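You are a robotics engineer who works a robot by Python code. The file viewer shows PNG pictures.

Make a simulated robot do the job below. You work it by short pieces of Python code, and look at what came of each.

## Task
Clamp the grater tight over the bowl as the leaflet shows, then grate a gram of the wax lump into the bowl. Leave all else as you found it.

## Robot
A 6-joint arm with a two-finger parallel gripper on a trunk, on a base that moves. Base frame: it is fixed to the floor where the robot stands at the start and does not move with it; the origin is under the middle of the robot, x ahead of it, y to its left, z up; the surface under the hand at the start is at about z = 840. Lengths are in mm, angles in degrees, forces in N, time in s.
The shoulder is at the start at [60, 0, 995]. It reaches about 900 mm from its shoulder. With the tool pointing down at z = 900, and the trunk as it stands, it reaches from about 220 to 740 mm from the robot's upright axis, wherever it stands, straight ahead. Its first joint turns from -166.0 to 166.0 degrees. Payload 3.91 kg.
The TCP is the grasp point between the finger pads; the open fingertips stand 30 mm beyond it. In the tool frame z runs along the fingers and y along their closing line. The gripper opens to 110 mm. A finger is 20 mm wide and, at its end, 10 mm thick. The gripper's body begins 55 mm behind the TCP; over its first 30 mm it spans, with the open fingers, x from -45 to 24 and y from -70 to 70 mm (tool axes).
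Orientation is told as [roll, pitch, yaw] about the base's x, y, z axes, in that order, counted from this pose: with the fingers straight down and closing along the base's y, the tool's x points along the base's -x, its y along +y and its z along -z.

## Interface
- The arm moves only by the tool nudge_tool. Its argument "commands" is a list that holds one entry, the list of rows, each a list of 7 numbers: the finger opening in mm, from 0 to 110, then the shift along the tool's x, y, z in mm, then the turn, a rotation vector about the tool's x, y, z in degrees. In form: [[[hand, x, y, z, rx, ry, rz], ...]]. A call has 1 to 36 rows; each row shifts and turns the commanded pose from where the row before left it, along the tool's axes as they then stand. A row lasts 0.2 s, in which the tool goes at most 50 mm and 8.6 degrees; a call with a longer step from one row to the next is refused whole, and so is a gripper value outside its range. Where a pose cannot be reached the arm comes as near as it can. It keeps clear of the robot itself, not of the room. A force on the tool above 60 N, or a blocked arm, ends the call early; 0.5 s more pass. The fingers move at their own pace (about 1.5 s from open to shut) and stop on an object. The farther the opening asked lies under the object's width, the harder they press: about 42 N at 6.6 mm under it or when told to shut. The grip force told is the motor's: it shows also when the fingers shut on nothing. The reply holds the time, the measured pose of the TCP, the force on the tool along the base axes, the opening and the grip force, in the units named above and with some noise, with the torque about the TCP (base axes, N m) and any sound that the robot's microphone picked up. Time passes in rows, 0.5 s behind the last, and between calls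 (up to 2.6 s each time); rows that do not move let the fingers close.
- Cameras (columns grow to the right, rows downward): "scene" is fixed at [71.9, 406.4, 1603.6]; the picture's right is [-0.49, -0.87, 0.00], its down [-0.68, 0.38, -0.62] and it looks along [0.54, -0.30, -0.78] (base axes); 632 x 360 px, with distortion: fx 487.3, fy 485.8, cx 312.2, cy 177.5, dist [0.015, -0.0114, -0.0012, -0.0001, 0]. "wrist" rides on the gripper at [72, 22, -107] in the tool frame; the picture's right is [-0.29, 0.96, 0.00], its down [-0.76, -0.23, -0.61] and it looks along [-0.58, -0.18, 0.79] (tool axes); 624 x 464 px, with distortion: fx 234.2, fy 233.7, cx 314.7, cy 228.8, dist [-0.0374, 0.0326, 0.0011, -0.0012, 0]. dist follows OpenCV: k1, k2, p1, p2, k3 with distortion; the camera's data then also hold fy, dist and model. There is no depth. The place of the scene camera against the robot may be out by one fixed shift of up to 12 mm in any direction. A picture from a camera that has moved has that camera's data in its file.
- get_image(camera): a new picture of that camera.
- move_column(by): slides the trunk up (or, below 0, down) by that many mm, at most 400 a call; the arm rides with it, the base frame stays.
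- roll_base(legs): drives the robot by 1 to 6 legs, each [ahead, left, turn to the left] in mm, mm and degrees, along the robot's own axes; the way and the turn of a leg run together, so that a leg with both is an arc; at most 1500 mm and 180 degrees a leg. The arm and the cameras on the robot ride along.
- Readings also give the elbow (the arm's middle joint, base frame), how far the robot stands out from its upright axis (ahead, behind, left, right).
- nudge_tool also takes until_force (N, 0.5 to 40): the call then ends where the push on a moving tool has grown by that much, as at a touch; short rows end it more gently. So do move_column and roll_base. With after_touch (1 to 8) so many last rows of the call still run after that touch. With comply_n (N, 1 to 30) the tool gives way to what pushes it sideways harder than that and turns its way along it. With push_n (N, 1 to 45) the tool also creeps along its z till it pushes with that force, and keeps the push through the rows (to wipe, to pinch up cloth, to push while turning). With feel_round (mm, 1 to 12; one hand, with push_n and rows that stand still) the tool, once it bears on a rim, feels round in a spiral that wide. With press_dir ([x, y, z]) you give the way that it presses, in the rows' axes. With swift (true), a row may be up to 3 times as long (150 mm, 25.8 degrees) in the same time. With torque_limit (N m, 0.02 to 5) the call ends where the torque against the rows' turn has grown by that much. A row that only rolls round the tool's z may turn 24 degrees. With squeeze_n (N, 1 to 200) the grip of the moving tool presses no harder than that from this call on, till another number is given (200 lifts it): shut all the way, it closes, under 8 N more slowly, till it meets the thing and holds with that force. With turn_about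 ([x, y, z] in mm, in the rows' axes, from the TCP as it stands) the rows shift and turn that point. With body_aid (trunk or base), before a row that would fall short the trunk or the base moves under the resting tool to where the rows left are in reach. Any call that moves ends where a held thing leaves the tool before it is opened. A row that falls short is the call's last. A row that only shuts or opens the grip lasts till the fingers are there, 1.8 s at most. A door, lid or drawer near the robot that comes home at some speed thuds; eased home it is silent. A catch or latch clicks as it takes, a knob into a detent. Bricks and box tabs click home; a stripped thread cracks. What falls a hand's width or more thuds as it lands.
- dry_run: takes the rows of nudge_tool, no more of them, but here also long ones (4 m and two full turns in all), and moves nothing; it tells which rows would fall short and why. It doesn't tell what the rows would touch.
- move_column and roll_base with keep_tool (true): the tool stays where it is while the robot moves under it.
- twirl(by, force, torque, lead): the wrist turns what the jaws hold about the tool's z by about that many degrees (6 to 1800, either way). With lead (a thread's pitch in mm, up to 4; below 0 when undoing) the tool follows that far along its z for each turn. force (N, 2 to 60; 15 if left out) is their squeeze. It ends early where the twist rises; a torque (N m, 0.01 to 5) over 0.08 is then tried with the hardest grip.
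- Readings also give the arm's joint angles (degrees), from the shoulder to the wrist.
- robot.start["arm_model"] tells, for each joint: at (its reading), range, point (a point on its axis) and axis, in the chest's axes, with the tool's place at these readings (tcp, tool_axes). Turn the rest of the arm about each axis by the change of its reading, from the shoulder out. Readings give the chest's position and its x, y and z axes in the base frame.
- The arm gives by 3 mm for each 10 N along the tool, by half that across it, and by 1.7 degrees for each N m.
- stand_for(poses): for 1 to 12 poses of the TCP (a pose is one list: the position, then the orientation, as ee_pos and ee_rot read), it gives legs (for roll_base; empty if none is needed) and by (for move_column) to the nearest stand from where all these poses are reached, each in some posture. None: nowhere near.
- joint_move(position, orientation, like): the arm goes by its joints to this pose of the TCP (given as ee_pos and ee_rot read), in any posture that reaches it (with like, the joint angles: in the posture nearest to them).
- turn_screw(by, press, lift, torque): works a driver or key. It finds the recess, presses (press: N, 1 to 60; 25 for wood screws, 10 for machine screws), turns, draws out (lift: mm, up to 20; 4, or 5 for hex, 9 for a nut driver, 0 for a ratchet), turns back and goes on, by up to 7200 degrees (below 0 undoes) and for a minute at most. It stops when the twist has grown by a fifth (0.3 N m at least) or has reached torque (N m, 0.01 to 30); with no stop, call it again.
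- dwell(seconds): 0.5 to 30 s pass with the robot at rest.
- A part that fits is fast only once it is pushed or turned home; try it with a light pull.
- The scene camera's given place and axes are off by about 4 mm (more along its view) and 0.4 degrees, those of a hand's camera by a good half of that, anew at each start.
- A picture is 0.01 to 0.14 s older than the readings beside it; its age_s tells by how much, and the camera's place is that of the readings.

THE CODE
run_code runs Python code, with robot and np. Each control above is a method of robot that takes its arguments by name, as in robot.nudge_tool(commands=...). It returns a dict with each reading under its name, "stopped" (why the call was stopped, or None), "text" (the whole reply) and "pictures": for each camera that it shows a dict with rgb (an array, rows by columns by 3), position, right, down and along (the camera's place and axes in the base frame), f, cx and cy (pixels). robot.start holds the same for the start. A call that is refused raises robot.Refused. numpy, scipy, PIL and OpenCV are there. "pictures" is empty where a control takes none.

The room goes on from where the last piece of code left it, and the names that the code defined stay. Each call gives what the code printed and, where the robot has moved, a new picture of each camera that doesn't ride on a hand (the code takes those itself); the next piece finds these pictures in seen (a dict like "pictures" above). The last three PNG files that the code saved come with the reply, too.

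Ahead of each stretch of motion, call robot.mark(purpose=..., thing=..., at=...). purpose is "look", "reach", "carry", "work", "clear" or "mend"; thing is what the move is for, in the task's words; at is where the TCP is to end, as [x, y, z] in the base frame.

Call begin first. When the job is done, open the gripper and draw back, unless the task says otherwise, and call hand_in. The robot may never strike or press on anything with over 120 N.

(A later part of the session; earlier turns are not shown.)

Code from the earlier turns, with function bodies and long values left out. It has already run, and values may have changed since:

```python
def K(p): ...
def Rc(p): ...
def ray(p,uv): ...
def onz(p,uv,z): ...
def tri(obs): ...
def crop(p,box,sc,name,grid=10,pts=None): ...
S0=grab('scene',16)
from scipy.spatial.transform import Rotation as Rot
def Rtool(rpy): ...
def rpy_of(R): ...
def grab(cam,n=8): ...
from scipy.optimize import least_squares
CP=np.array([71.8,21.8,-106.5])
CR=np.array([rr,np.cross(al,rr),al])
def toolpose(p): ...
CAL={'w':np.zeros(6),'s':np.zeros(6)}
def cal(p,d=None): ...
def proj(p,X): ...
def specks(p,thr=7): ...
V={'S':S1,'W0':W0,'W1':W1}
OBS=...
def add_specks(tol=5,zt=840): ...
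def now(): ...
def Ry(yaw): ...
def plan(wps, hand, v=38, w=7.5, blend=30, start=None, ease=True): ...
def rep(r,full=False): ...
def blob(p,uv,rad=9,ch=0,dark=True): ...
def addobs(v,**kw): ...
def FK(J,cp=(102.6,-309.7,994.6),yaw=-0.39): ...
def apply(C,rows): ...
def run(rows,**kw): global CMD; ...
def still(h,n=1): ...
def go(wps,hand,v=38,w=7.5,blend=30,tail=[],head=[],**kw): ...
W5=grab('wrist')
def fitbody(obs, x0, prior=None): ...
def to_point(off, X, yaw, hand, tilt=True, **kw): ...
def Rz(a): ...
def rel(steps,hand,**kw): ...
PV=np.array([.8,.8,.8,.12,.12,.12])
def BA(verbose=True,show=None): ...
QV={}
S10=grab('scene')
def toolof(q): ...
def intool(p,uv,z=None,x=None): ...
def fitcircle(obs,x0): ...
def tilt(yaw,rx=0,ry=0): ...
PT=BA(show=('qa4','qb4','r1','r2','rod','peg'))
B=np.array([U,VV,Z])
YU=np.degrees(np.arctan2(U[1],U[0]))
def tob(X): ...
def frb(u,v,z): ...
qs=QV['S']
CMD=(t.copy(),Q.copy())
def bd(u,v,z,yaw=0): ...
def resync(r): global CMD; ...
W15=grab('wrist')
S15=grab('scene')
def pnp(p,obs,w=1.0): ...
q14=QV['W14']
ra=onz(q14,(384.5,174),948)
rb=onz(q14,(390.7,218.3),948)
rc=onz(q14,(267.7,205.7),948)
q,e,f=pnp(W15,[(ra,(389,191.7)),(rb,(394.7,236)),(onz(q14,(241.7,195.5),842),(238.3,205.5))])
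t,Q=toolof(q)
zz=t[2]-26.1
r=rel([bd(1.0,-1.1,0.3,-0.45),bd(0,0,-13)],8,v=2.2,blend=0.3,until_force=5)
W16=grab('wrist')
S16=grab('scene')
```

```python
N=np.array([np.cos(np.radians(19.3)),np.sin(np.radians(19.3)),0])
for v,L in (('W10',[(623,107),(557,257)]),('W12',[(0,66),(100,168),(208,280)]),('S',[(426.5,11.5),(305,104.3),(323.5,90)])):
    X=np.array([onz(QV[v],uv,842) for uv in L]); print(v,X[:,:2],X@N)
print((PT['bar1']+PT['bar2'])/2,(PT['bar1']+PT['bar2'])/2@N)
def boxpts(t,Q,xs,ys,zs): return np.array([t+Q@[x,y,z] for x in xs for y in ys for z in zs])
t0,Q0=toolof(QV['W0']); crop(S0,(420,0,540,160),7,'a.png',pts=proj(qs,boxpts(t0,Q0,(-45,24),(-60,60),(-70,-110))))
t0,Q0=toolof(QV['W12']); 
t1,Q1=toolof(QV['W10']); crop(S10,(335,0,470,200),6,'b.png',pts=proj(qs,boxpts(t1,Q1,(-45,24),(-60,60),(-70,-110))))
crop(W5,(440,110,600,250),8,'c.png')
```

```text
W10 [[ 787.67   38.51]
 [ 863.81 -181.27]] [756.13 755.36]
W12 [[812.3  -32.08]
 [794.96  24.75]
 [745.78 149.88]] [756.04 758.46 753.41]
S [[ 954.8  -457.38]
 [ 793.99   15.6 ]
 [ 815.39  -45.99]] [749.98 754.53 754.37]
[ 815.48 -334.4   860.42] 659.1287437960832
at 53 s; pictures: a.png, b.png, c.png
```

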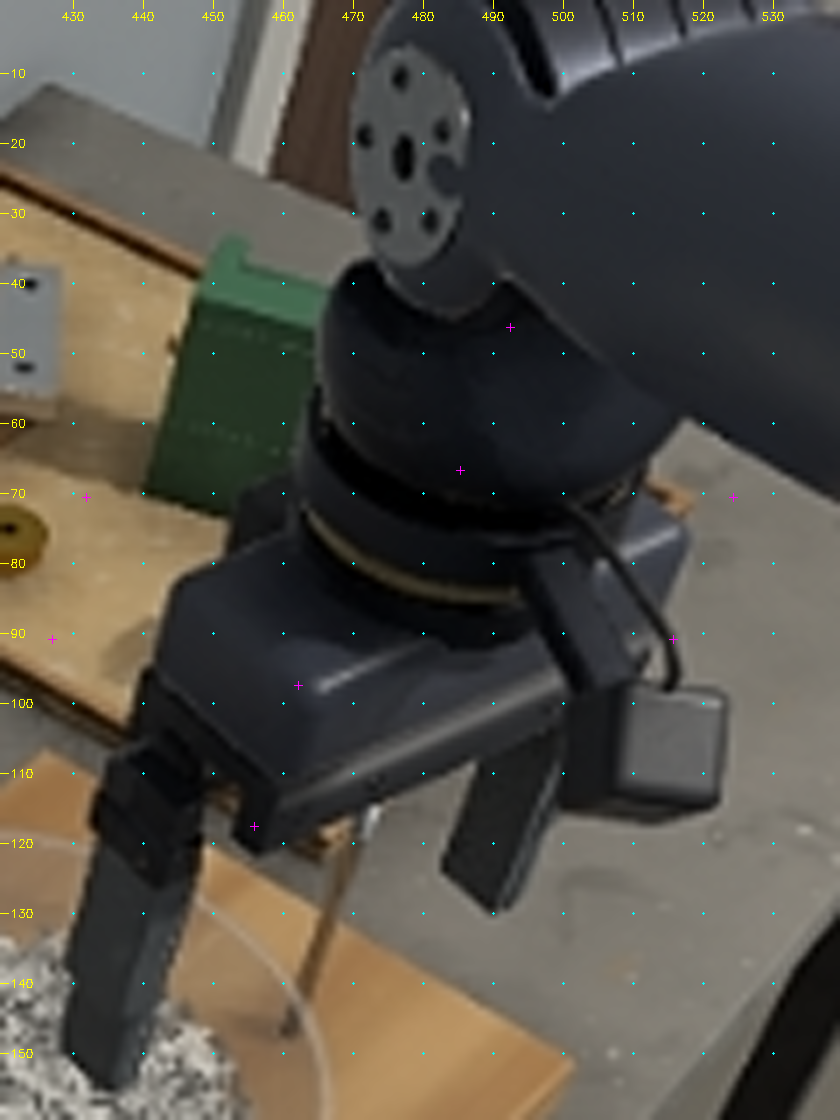

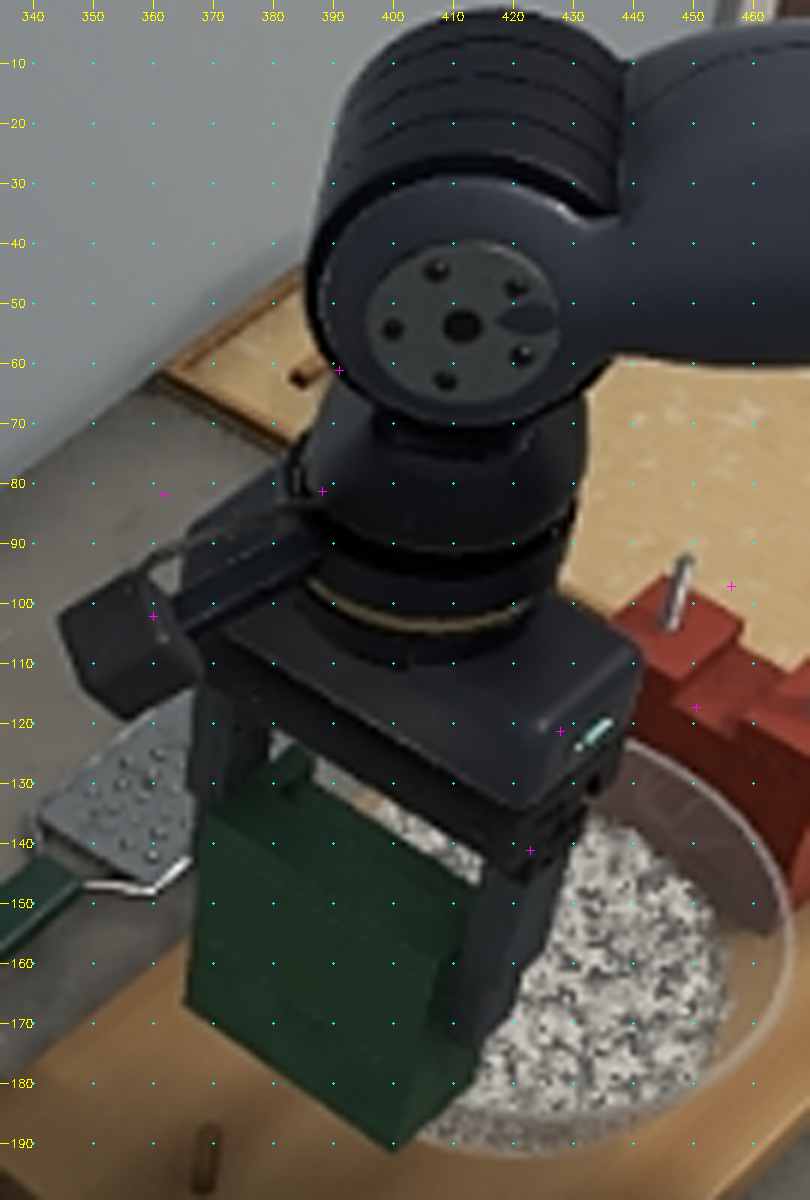

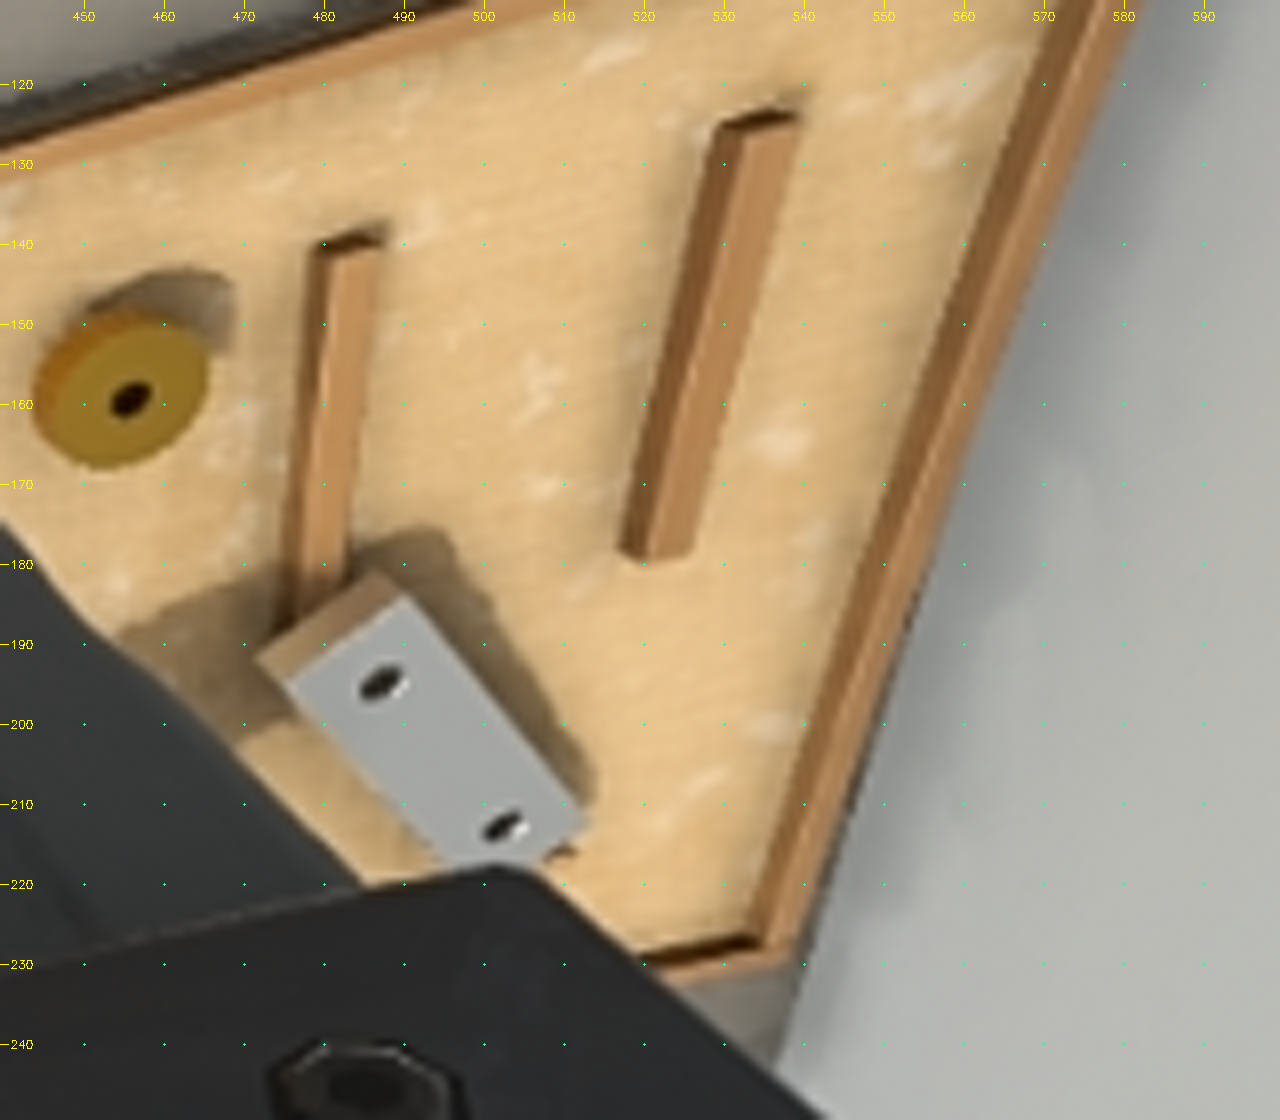

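```python
OBS['barA']=OBS.pop('bar1'); OBS['barB']=OBS.pop('bar2')
OBS['bar1']=OBS.pop('h5a'); OBS['bar2']=OBS.pop('h5b')   # level pair, 58 mm apart
for k in ('barA','barB'): print(tri([(QV[v],uv) for v,uv in OBS[k].items()]))
c=CMD[0]
robot.mark(purpose='clear',thing='grater',at=[float(c[0]),float(c[1]),1025])
r=run(still(36,1))
robot.mark(purpose='reach',thing='clamp bar',at=[812,-332,884])
r=go([([c[0],c[1],1035],CMD[1]),([640,-220,1030],-60),([812,-332,960],-41),([812,-332,915],-41)],lambda s:36 if s<0.3 else 50,blend=25)
W17=grab('wrist'); S17=grab('scene'); crop(W17,(0,0,624,464),2,'w.png',50); crop(W17,(230,80,400,260),7,'a.png'); crop(S17,(340,0,520,230),6,'b.png')
```

```text
(array([ 792.03, -314.69,  864.99]), [array([-0.2,  0.2]), array([0. , 0.1]), array([ 0.6, -0.2])])
(array([ 835.01, -350.92,  860.36]), [array([0.3, 0. ]), array([0.1, 0.1])])
t 53.5 pose [ 518.7  -145.91  970.21] [ -0.04   0.9  -74.78] F [-1.0, 0.4, 0.3] M [0.01, -0.04, 0.0] open 35.8 grip 0.0 stop None J [-24.9, 20.7, 0.0, 94.7, 1.1, 64.4, 98.8] {'mean force': [-0.13, 0.58, -0.09], "joints allow a turn about the tool's z of": [70.0, -270.0]}
   minus cmd [-0.2   1.15  0.74] [-0.17  0.14  0.01]
t 56.9 pose [ 811.36 -327.81  913.64] [ -0.05  -0.1  -41.1 ] F [-0.4, -0.7, -0.1] M [-0.02, -0.01, 0.02] open 49.7 grip 0.0 stop None J [1.0, 64.4, 0.0, 30.6, 0.0, 85.0, 39.7] {"joints allow a turn about the tool's z of": [130.0, -210.0]}
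   minus cmd [-0.64  4.19 -1.36] [-0.1  -0.04 -0.1 ]
at 57 s; pictures: scene, w.png, a.png, b.png
```

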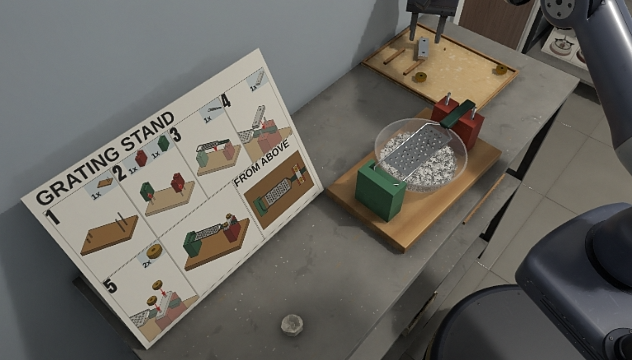

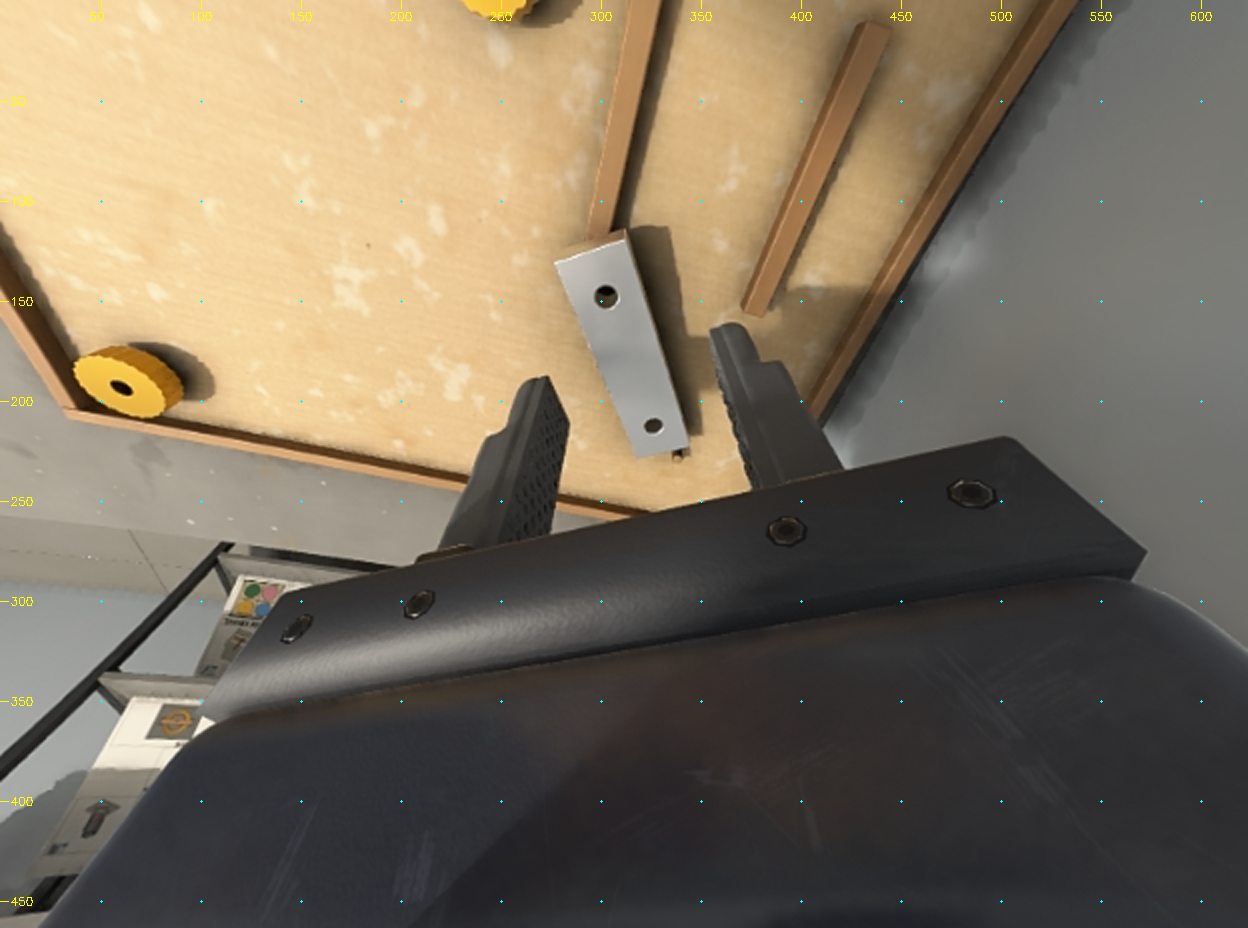

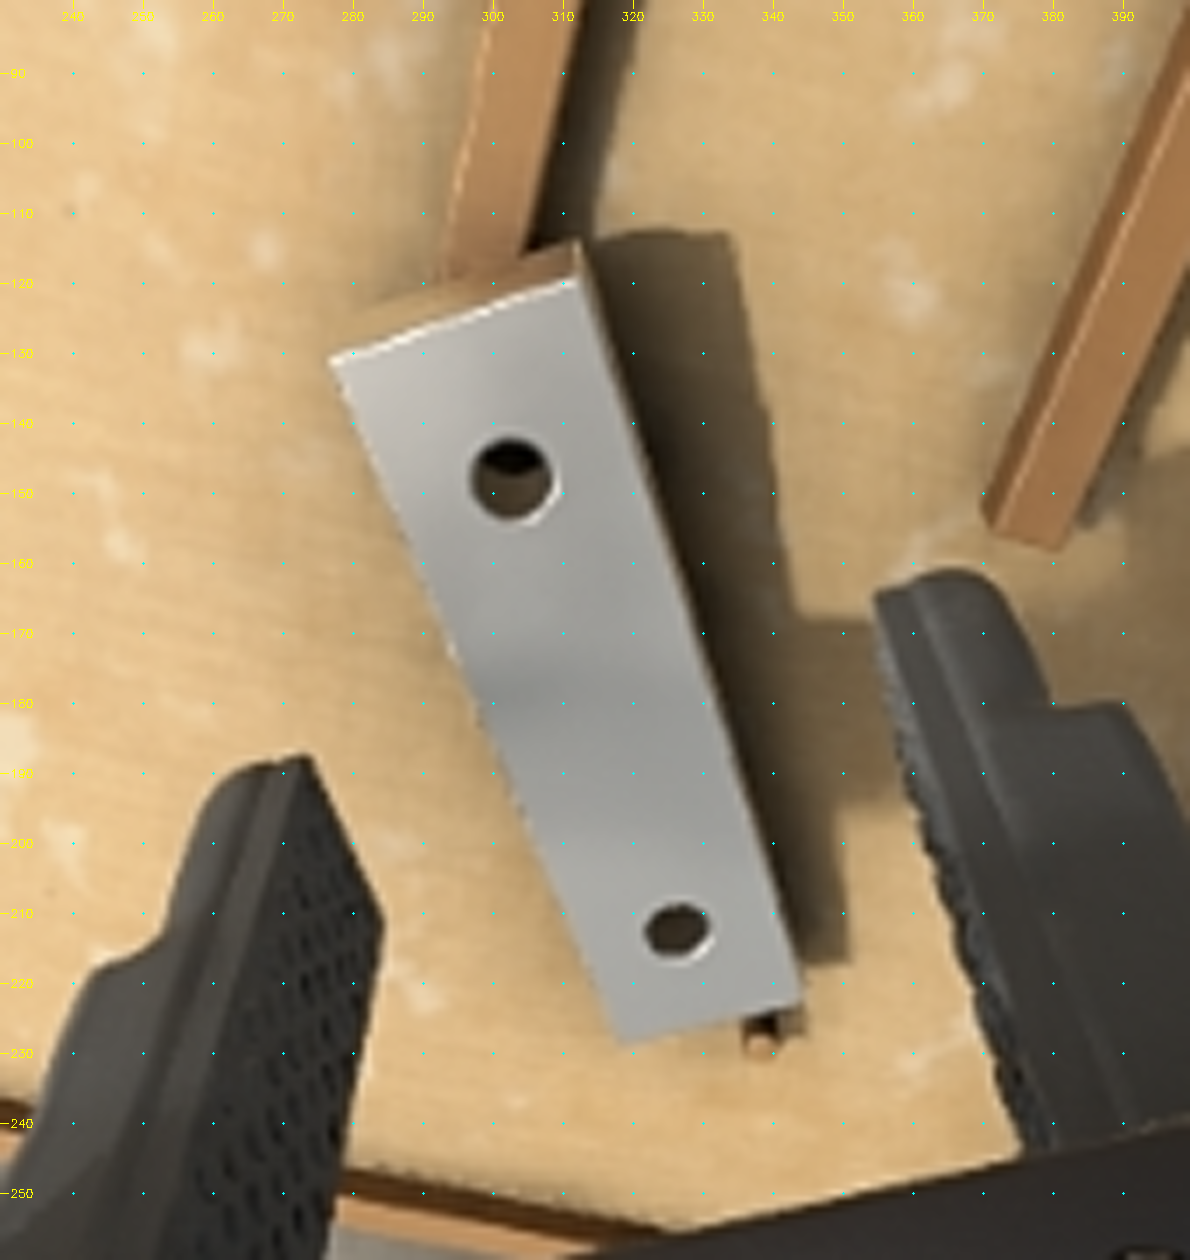

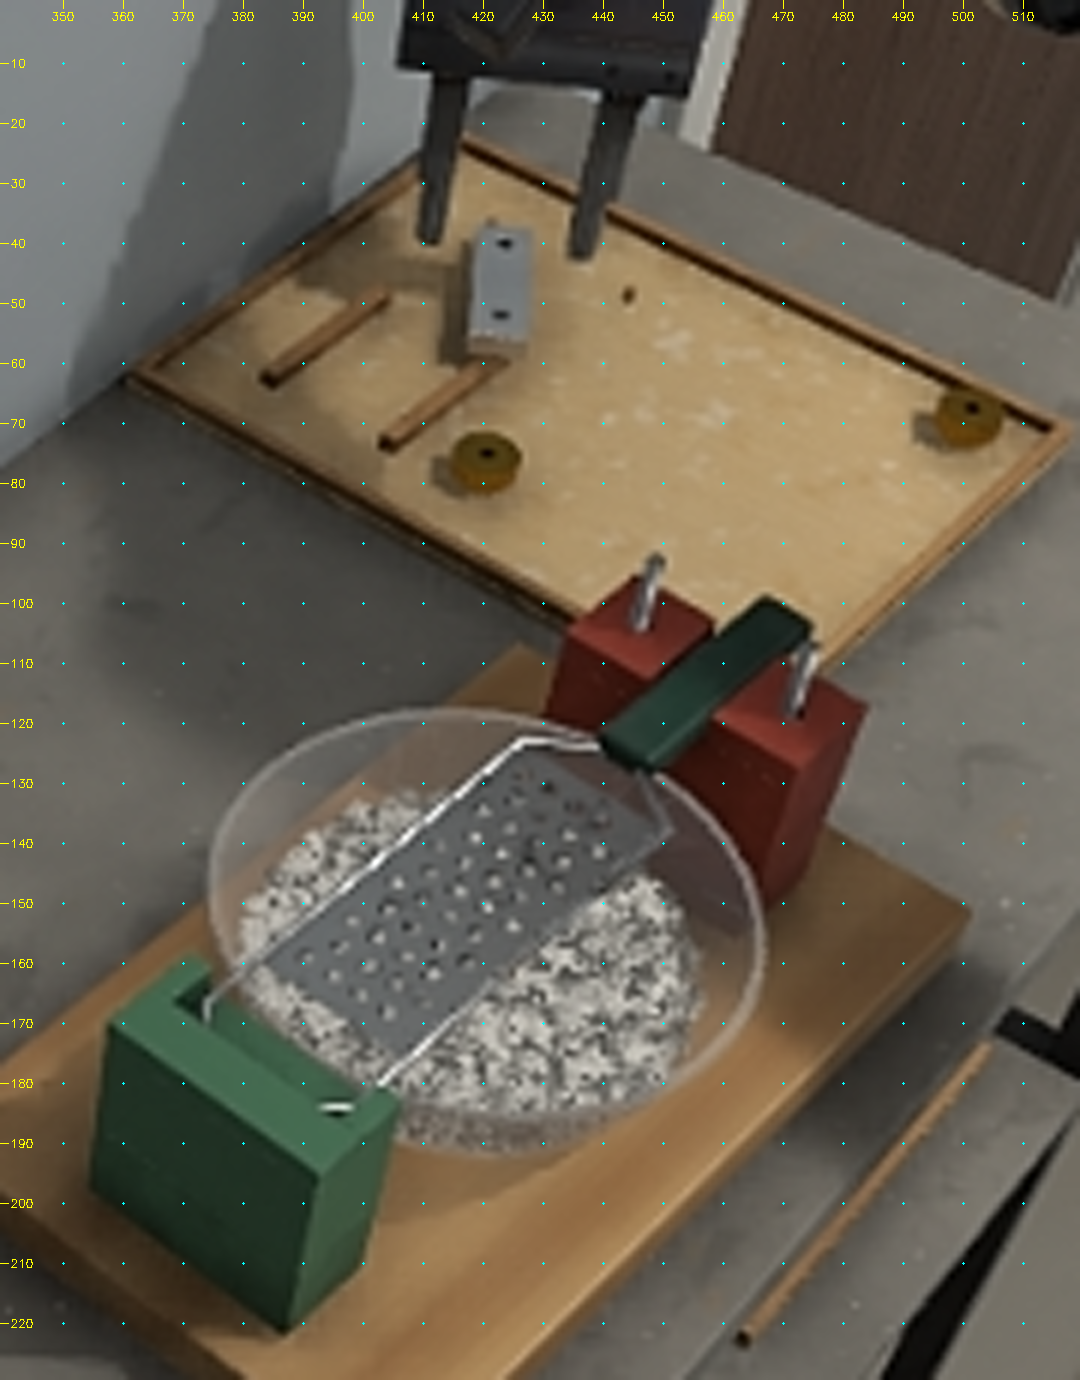

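```python
V['W17']=W17
addobs('W17',barA=(303.3,148.5),barB=(326.7,213),nutB=blob(W17,(60.5,194),8),bc1=(276.3,131),bc2=(312.5,119.5),bc3=(344.7,222.7),bc4=(318.3,229))
addobs('W5',barA=(487.7,194.9),barB=(503,212.9),bc1=(474.7,194.6),bc2=(490,183.7),bc3=(513.3,212)); addobs('W8',barA=(421.8,120.2)); addobs('S',nutB=(501.5,67.4))
print(add_specks()); PT=BA(show=('barA','barB','bc','nut'))
ob=[]
for k,f in dict(barA=(-29,0,0),barB=(29,0,0),bc1=lambda x:(-x[6],-x[7],0),bc2=lambda x:(-x[6],x[7],0),bc3=lambda x:(x[6],x[7],0),bc4=lambda x:(x[6],-x[7],0)).items():
    for v,uv in OBS[k].items(): ob.append((QV[v],f,uv))
ob+=[(QV['W17'],lambda x:(-x[6],x[7],-x[8]),(312.3,113.5)),(QV['W5'],lambda x:(-x[6],-x[7],-x[8]),(471.3,191.8)),(QV['W8'],lambda x:(-x[6],-x[7],-x[8]),(399,109.3))]
xb,f=fitbody(ob,[813,-333,862,0,5,-41,42,12,8]); print(xb,f)
t,Q=toolof(QV['W17']); print(t,rpy_of(Q))
```

```text
46
w [-3.42 -2.21  0.83  0.12 -0.05  0.06] [0.44 0.3  1.31 0.06 0.07 0.09] 
s [-6.68  4.67  1.02 -0.18 -0.38 -0.26] table 841.9078488064515 fing [-0.21  1.36 -1.05]
S 53 rms 0.25 [ 0.01  0.08  0.1  -0.02 -0.03 -0.02]
W0 17 rms 0.19 [-1.26  0.35 -1.    0.01  0.03  0.02]
W1 28 rms 0.08 [ 0.25  0.11 -0.3  -0.05  0.08 -0.01]
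W2 27 rms 0.09 [ 0.1  -0.02  0.9  -0.03 -0.03  0.05]
W3 21 rms 0.05 [-1.09  0.3   0.9  -0.03 -0.03 -0.06]
W5 16 rms 0.16 [-0.09  1.3  -0.18  0.04 -0.05  0.04]
W8 18 rms 0.09 [-0.99  0.12 -0.47 -0.02 -0.04 -0.05]
W10 30 rms 0.19 [-0.28 -0.45  0.7   0.03 -0.04 -0.  ]
W11 20 rms 0.17 [ 0.8  -1.06  0.7   0.14  0.08  0.02]
W7 4 rms 0.10 [-0.38 -0.23 -0.17 -0.   -0.05  0.02]
W12 11 rms 0.08 [-0.4   0.96 -0.88 -0.04 -0.04  0.01]
W14 8 rms 0.08 [-0.17 -0.62 -0.09 -0.09 -0.02  0.01]
W17 11 rms 0.08 [ 0.73  0.56 -0.59  0.    0.02  0.01]
nutA [ 727.81 -259.94  861.69] max res 0.2
nutB [ 654.42 -443.72  861.82] max res 0.2
bc1 [ 773.01 -314.25  865.41] max res 0.2
barA [ 793.17 -315.3   864.39] max res 0.2
barB [ 837.52 -353.28  858.21] max res 0.1
bc2 [ 788.97 -296.73  863.94] max res 0.1
bc3 [ 859.42 -356.6   851.91] max res 0.2
[ 815.07 -334.26  861.01   -0.24    5.88  -40.43   45.1    11.91    9.73] [-0.32 -0.09 -0.13  0.16 -0.28  0.22 -0.33  0.07 -0.33 -0.2  -0.04  0.3  -0.27 -0.61  0.1   0.16  0.34  0.18  0.39  0.24  0.03 -0.58  0.67 -0.02
  0.02 -0.11  0.77  0.58  0.04  0.24 -0.18  0.41  0.01 -0.42 -0.09 -0.07]
[ 811.12 -326.89  914.21] [ -0.05  -0.07 -41.11]
at 57 s; pictures: none, as the robot has not moved
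```

```python
CMD=(t.copy(),Q.copy())
Qg=tilt(-40.4,0,5.9); pg=xb[:3]-21.3*Qg[:,2]; print(pg)
r=go([(pg-14*Qg[:,2],Qg),(pg,Qg)],44,v=5,w=2,blend=4,until_force=6)
W18=grab('wrist'); crop(W18,(230,80,400,260),7,'a.png')
```

```text
[ 816.74 -335.67  882.19]
t 59.0 pose [ 816.45 -339.04  882.78] [ -0.31   5.64 -40.71] F [0.1, -0.1, -0.3] M [0.04, 0.01, 0.01] open 43.7 grip 0.0 stop None J [3.1, 71.5, 0.0, 22.1, 3.3, 91.0, 37.1] {"joints allow a turn about the tool's z of": [130.0, -210.0]}
   minus cmd [-0.29 -3.37  0.59] [-0.4   0.   -0.28]
at 59 s; pictures: scene, a.png
```

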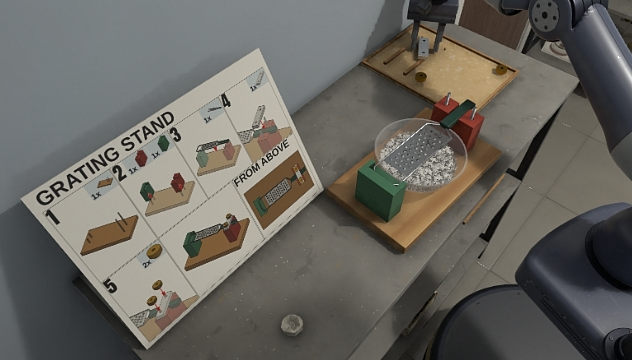

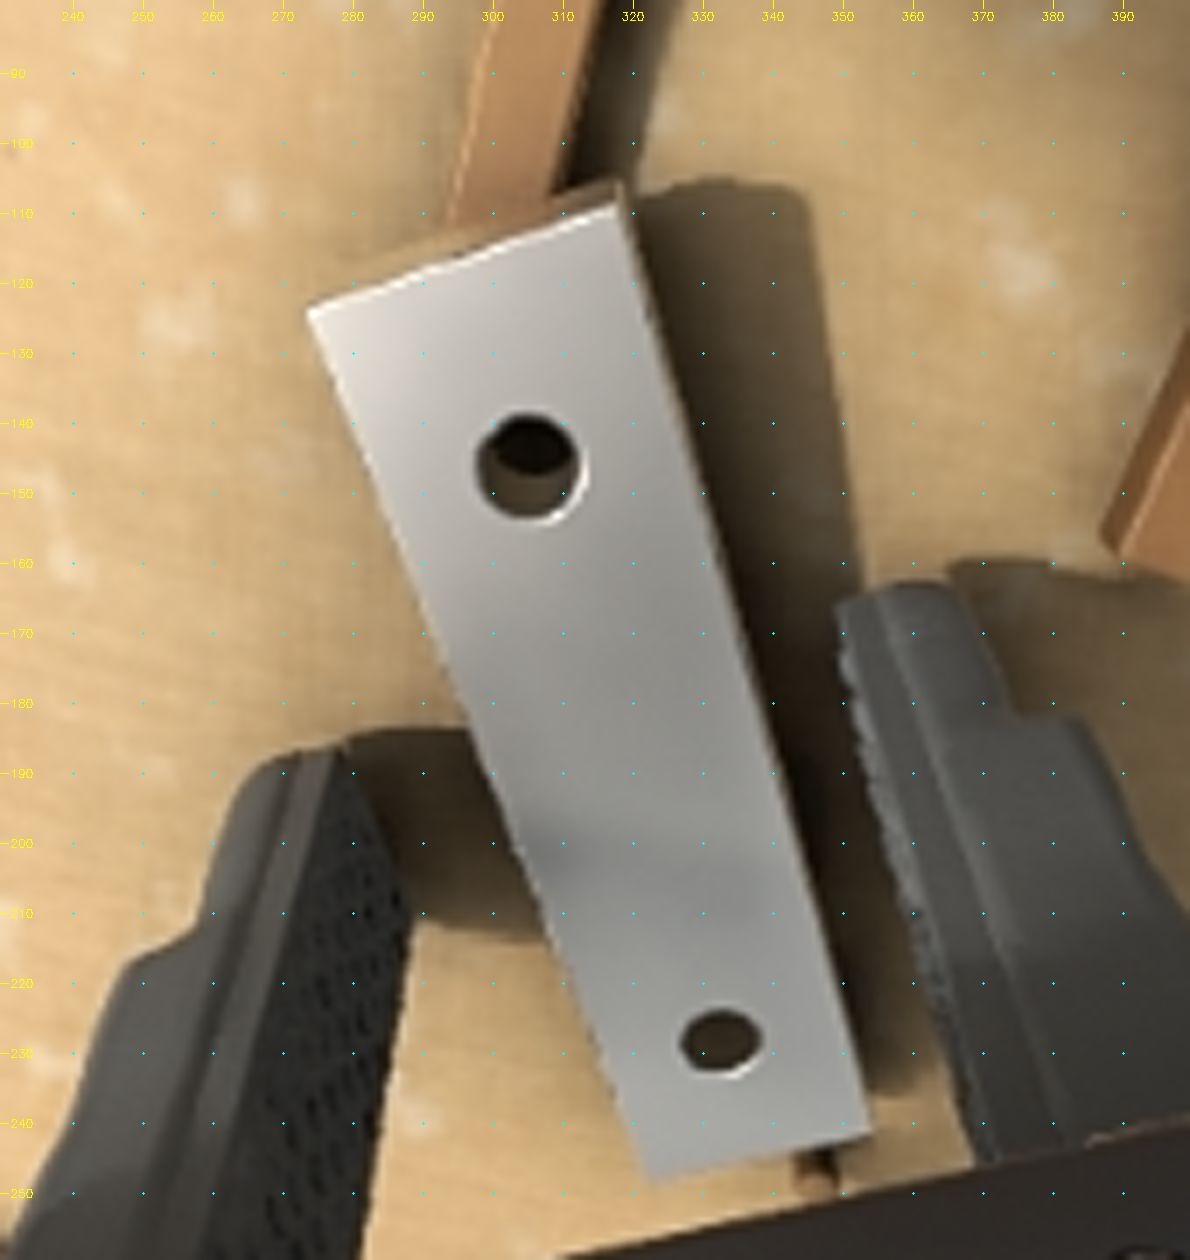

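```python
def toolcam(p):
    q=dict(p); q['position']=CP+CAL['w'][:3]; q['right'],q['down'],q['along']=(Rot.from_rotvec(np.radians(CAL['w'][3:])).as_matrix()@CR.T).T; return q
def fitbar(p,uvs):
    M=[(29,0,0),(-29,0,0),(45,-12,0),(45,12,0),(-45,12,0),(-45,-12,0)]
    return fitbody([(toolcam(p),m,uv) for m,uv in zip(M,uvs) if uv is not None],[0,0,21,0,0,0],prior=lambda x:[x[3]/1.0])
x,f=fitbar(W18,[(305.5,146.7),(332.8,228.8),(273,124),(318,108.5),(354.7,241.3),(322.7,248.7)]); print(x,f)
d=CMD[1]@np.array([0,x[1],0])
r=run(plan([(CMD[0]+d,CMD[1])],38,start=CMD)+still(12))
W19=grab('wrist'); crop(W19,(230,80,400,260),7,'a.png')
```

```text
[ 1.52  2.84 20.83  0.04  0.03 -0.43] [-0.09  0.11  0.06 -0.44 -0.02 -0.04  0.07  0.05  0.2   0.12 -0.22  0.18  0.01]
t 59.7 pose [ 817.79 -338.23  883.6 ] [ -0.23   5.59 -40.74] F [-0.1, 0.2, 1.6] M [0.01, 0.0, 0.02] open 23.2 grip 41.5 stop None J [3.0, 72.2, 0.0, 20.7, 3.3, 91.8, 37.3] {"joints allow a turn about the tool's z of": [130.0, -210.0]}
   minus cmd [-0.79 -4.71  1.41] [-0.38 -0.09 -0.31]
at 60 s; pictures: scene, a.png
```

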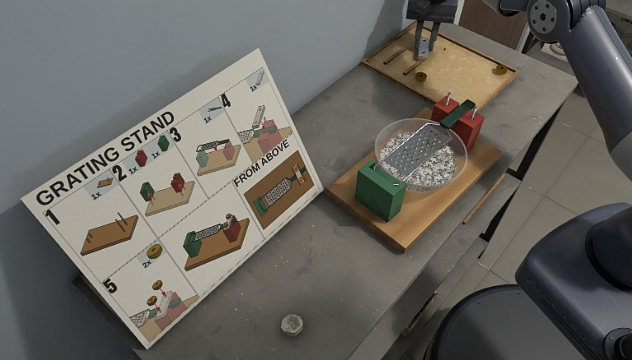

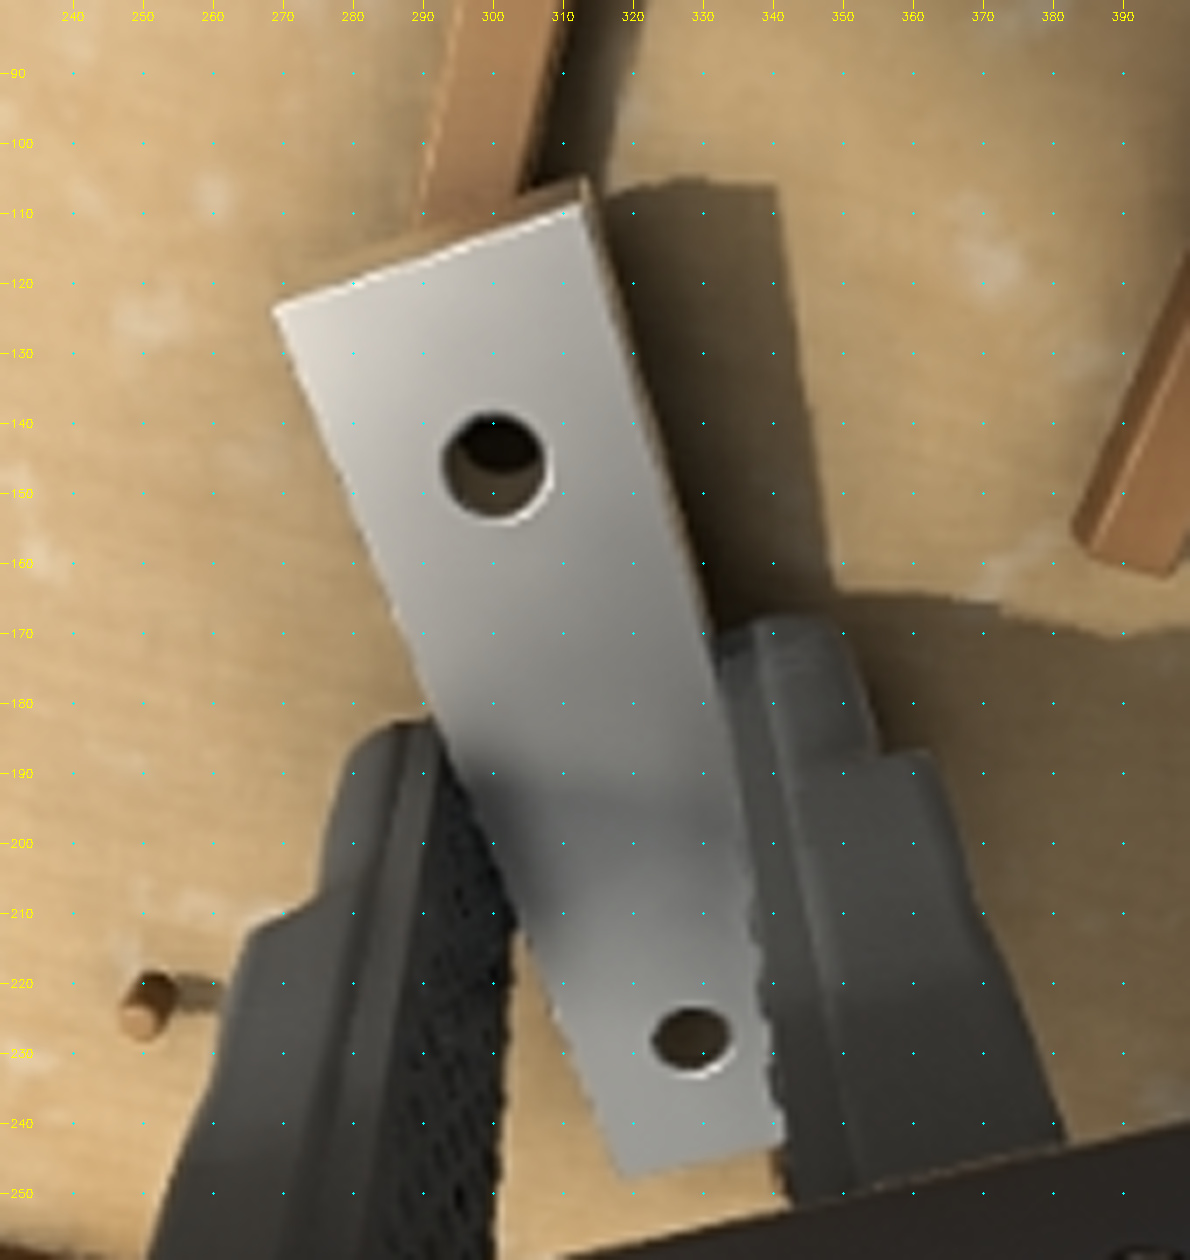

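```python
xbar,f=fitbar(W19,[(300.7,146.5),(328.7,228.5),(268.3,123.7),(313,108.3),None,(318.7,248.5)]); print(xbar,f)
CMD=(CMD[0]+np.array([-0.5,-3.5,0.5]),Rot.from_rotvec(np.radians([-0.35,-0.05,-0.25])).as_matrix()@CMD[1])
Qb=Ry(YU+90-xbar[5]); pb=frb(0,0,976+10+6)-Qb@xbar[:3]; print(pb)
robot.mark(purpose='carry',thing='clamp bar onto the rods',at=[float(pb[0]),float(pb[1]),981])
c=CMD[0]
r=go([([c[0]-8,c[1]+6,940],tilt(-40.5,0,4)),([640,-250,1040],0),([pb[0],pb[1],1035],Qb),(pb,Qb)],12,blend=20)
W20=grab('wrist'); S20=grab('scene'); crop(W20,(0,0,624,464),2,'w.png',50); crop(W20,(230,80,400,260),7,'a.png'); crop(S20,(420,60,510,150),11,'b.png')
```

```text
[ 2.27  0.3  21.15 -0.27 -0.17 -0.23] [ 0.02  0.05  0.11 -0.27 -0.08 -0.11  0.03  0.12 -0.07  0.2  -0.08]
[ 531.47 -178.47 1013.15]
t 62.7 pose [ 531.64 -181.46 1013.57] [ 0.38 -0.01 15.94] F [0.3, 1.0, -0.2] M [0.0, 0.01, 0.03] open 23.1 grip 41.9 stop None J [-19.5, 17.3, 0.0, 90.6, 0.5, 72.0, 3.1] {"joints allow a turn about the tool's z of": [170.0, -170.0]}
   minus cmd [ 0.18 -2.99  0.42] [0.37 0.1  0.04]
at 63 s; pictures: scene, w.png, a.png, b.png
```

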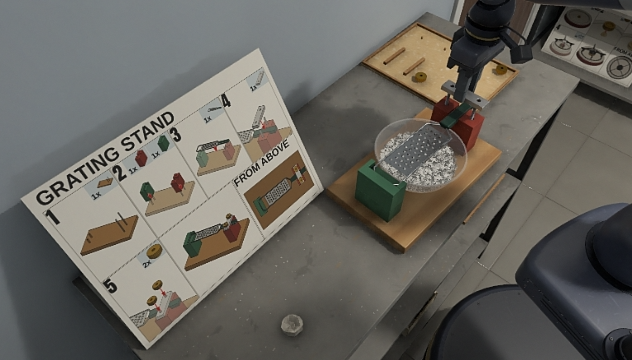

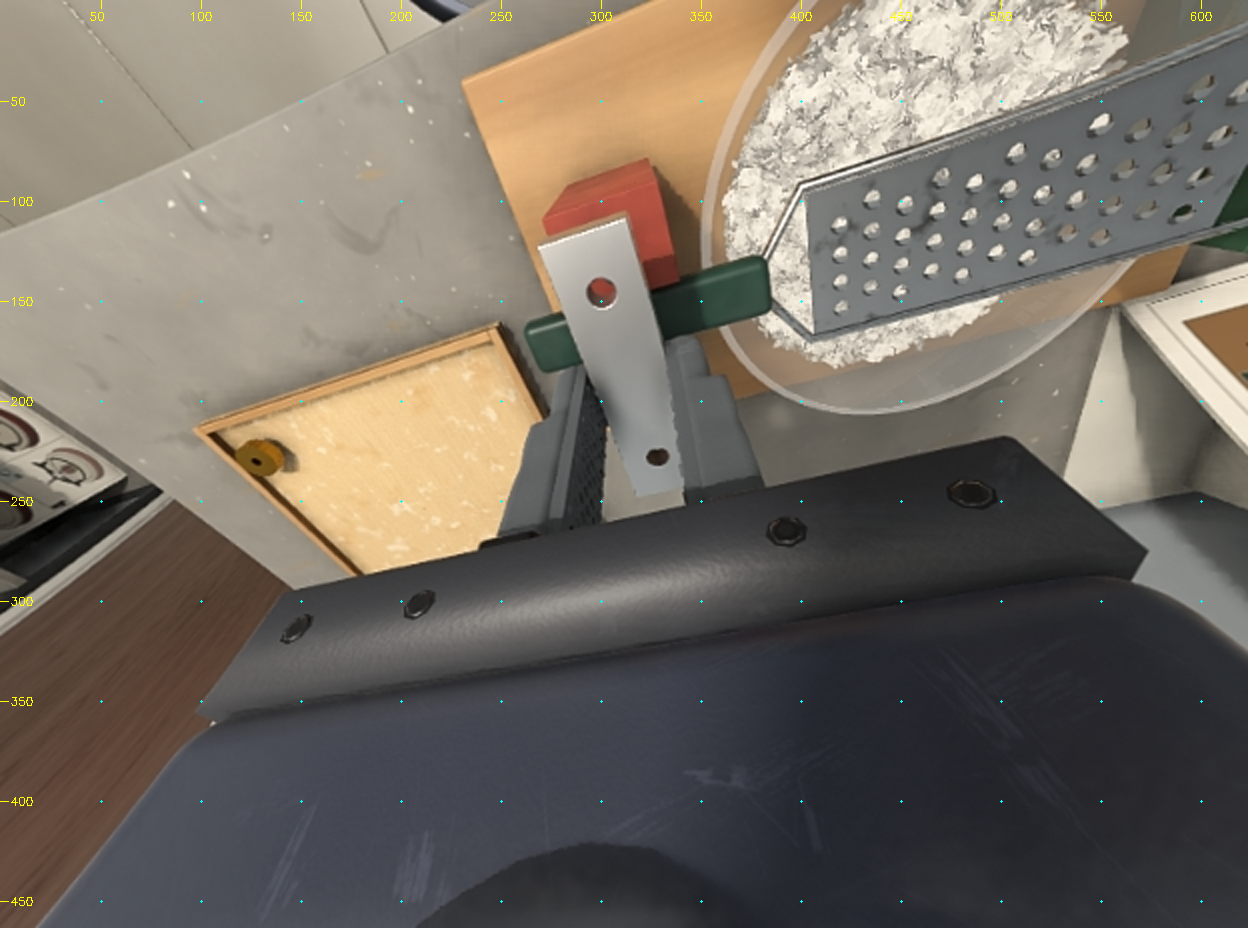

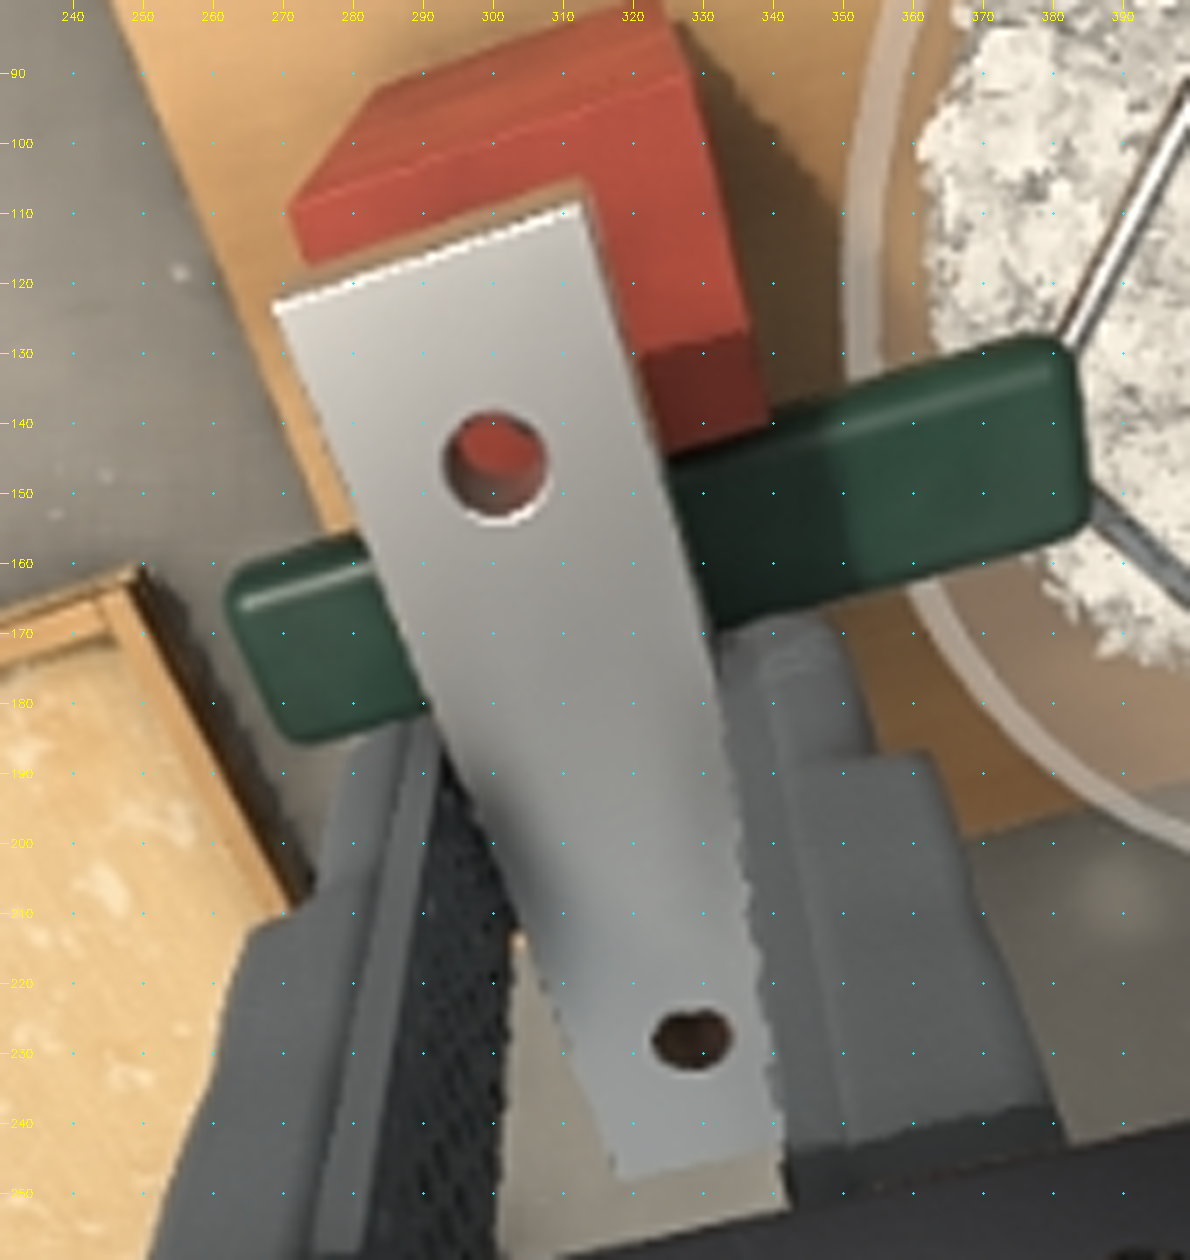

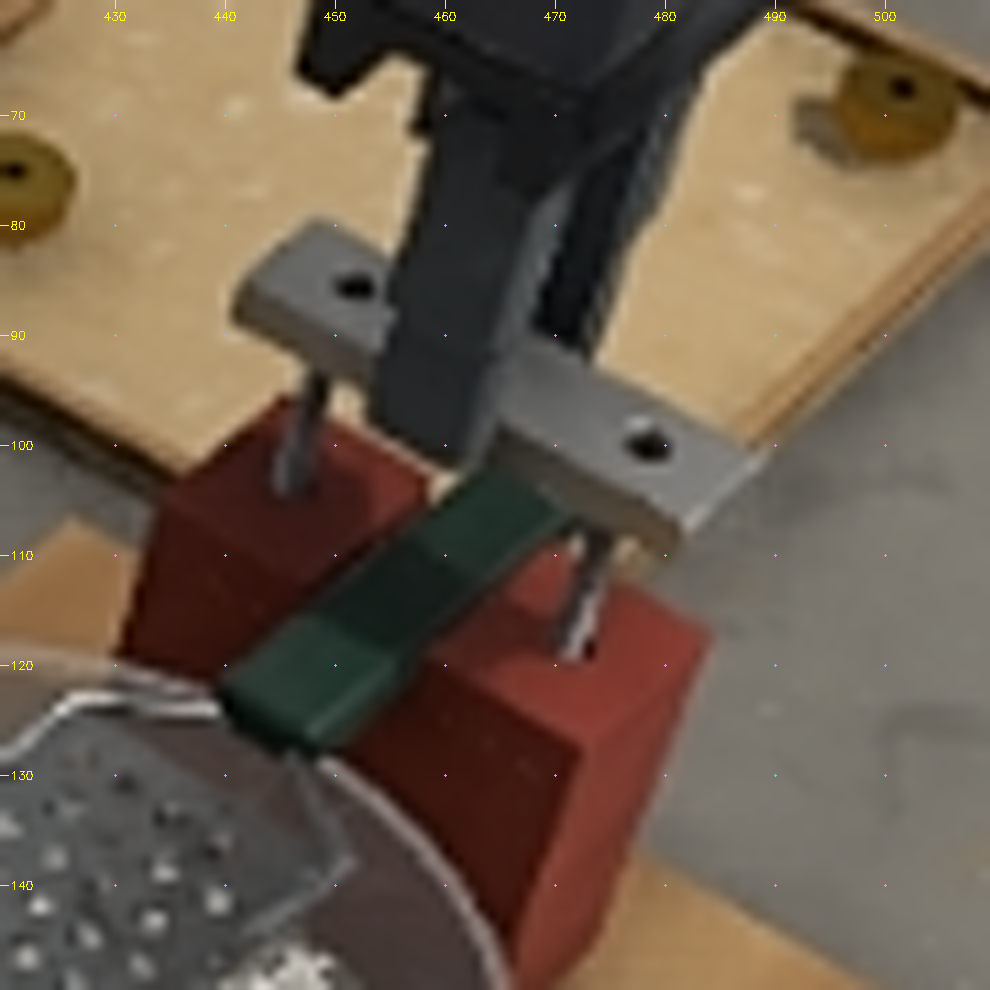

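```python
V['W20']=W20
addobs('W20',cNR=(230.3,41.3),r2=(328.3,89.3),r3=(270.5,109),trayNL=(249.5,161.5),nutB=blob(W20,(128,230.5),4),hA=(300.5,146.3),hB=(328.5,228.3))
addobs('S',r3=(484.3,117),hA=(478.3,99.7),hB=(451.7,85.6))
print(add_specks()); PT=BA(show=('hA','hB','r2','r3','rod','nut','cN'))
for k in ('hA','hB','r2','r3','rodNt','rodFt'): print(k,tob(PT[k]))
t,Q=toolof(QV['W20']); print(tob(t),rpy_of(Q))
Mb=Rot.from_euler('xyz',xbar[3:6],degrees=True).as_matrix()
print(tob([t+Q@(xbar[:3]+Mb@[s,0,10]) for s in (29,-29)]))
print(proj(QV['W20'],PT['rodNt']))
```

```text
51
w [-3.5  -2.27  0.77  0.1  -0.04  0.06] [0.4  0.28 1.34 0.05 0.07 0.09] 
s [-6.76  4.83  1.51 -0.17 -0.38 -0.28] table 841.8793008469554 fing [-0.22  1.31 -1.21]
S 56 rms 0.26 [-0.04  0.03  0.07 -0.01 -0.03 -0.02]
W0 19 rms 0.20 [-1.23  0.25 -1.09  0.02  0.03  0.  ]
W1 31 rms 0.10 [ 0.34 -0.06 -0.28 -0.04  0.08 -0.02]
W2 27 rms 0.09 [ 0.23 -0.15  0.93 -0.01 -0.03  0.06]
W3 21 rms 0.05 [-0.92  0.17  0.95 -0.02 -0.04 -0.06]
W5 16 rms 0.16 [-0.14  1.29 -0.17  0.05 -0.05  0.05]
W8 18 rms 0.09 [-1.06  0.02 -0.45 -0.02 -0.05 -0.05]
W10 30 rms 0.19 [-0.26 -0.36  0.7   0.03 -0.03 -0.  ]
W11 20 rms 0.17 [ 0.85 -0.96  0.72  0.15  0.08  0.02]
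W7 4 rms 0.10 [-0.37 -0.27 -0.14  0.   -0.04  0.02]
W12 11 rms 0.09 [-0.29  0.91 -0.87 -0.04 -0.03  0.01]
W14 8 rms 0.07 [-0.25 -0.61 -0.11 -0.07 -0.02  0.  ]
W17 11 rms 0.08 [ 0.68  0.48 -0.67  0.    0.02  0.01]
W20 28 rms 0.17 [-0.32  0.2  -0.08 -0.08 -0.02  0.01]
cNR [ 452.1  -252.03  863.95] max res 0.1
rodNb [ 501.51 -186.51  866.87] max res 0.3
rodFb [ 556.98 -171.1   866.78] max res 0.7
rodNt [ 501.21 -186.76  976.42] max res 0.3
nutA [ 727.84 -260.13  861.61] max res 0.2
nutB [ 654.35 -443.96  861.8 ] max res 0.3
rodFt [ 557.07 -171.22  976.46] max res 0.2
cNL [365.74  54.73 864.48] max res 0.7
r2 [ 479.89 -172.31  947.99] max res 0.8
r3 [ 490.65 -210.64  947.98] max res 0.1
hA [ 501.39 -189.34  993.38] max res 0.1
hB [ 557.59 -173.37  992.61] max res 0.1
hA [  2.63 -29.63 993.38]
hB [  2.44  28.8  992.61]
r2 [-19.57 -45.73 947.99]
r3 [ 20.24 -45.71 947.98]
rodNt [  0.11 -29.1  976.42]
rodFt [  0.22  28.88 976.46]
[   2.88    1.99 1013.65] [ 0.47 -0.03 15.92]
[[  2.53 -29.23 982.4 ]
 [  2.04  28.77 982.61]]
[[306.02 136.77]]
at 63 s; pictures: none, as the robot has not moved
```

```python
CMD=(t.copy(),Q.copy())
r=rel([bd(-2.1,0.15,-2.5),bd(0,0,-33)],12,v=3,blend=0.5,until_force=5); resync(r)
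print(tob(now()[0]))
W21=grab('wrist'); S21=grab('scene'); crop(W21,(230,80,400,260),7,'a.png'); crop(S21,(420,60,510,150),11,'b.png')
```

```text
t 65.8 pose [ 533.58 -177.95  979.69] [ 0.43 -0.04 15.94] F [0.8, 0.4, -0.5] M [-0.05, 0.0, 0.0] open 23.1 grip 41.8 stop None J [-19.8, 19.9, 0.0, 93.7, 0.5, 66.4, 3.3] {"joints allow a turn about the tool's z of": [170.0, -170.0]}
   minus cmd [2.11 1.02 1.54] [-0.03 -0.02  0.02]
[  0.36   4.45 979.69]
at 66 s; pictures: scene, a.png, b.png
```

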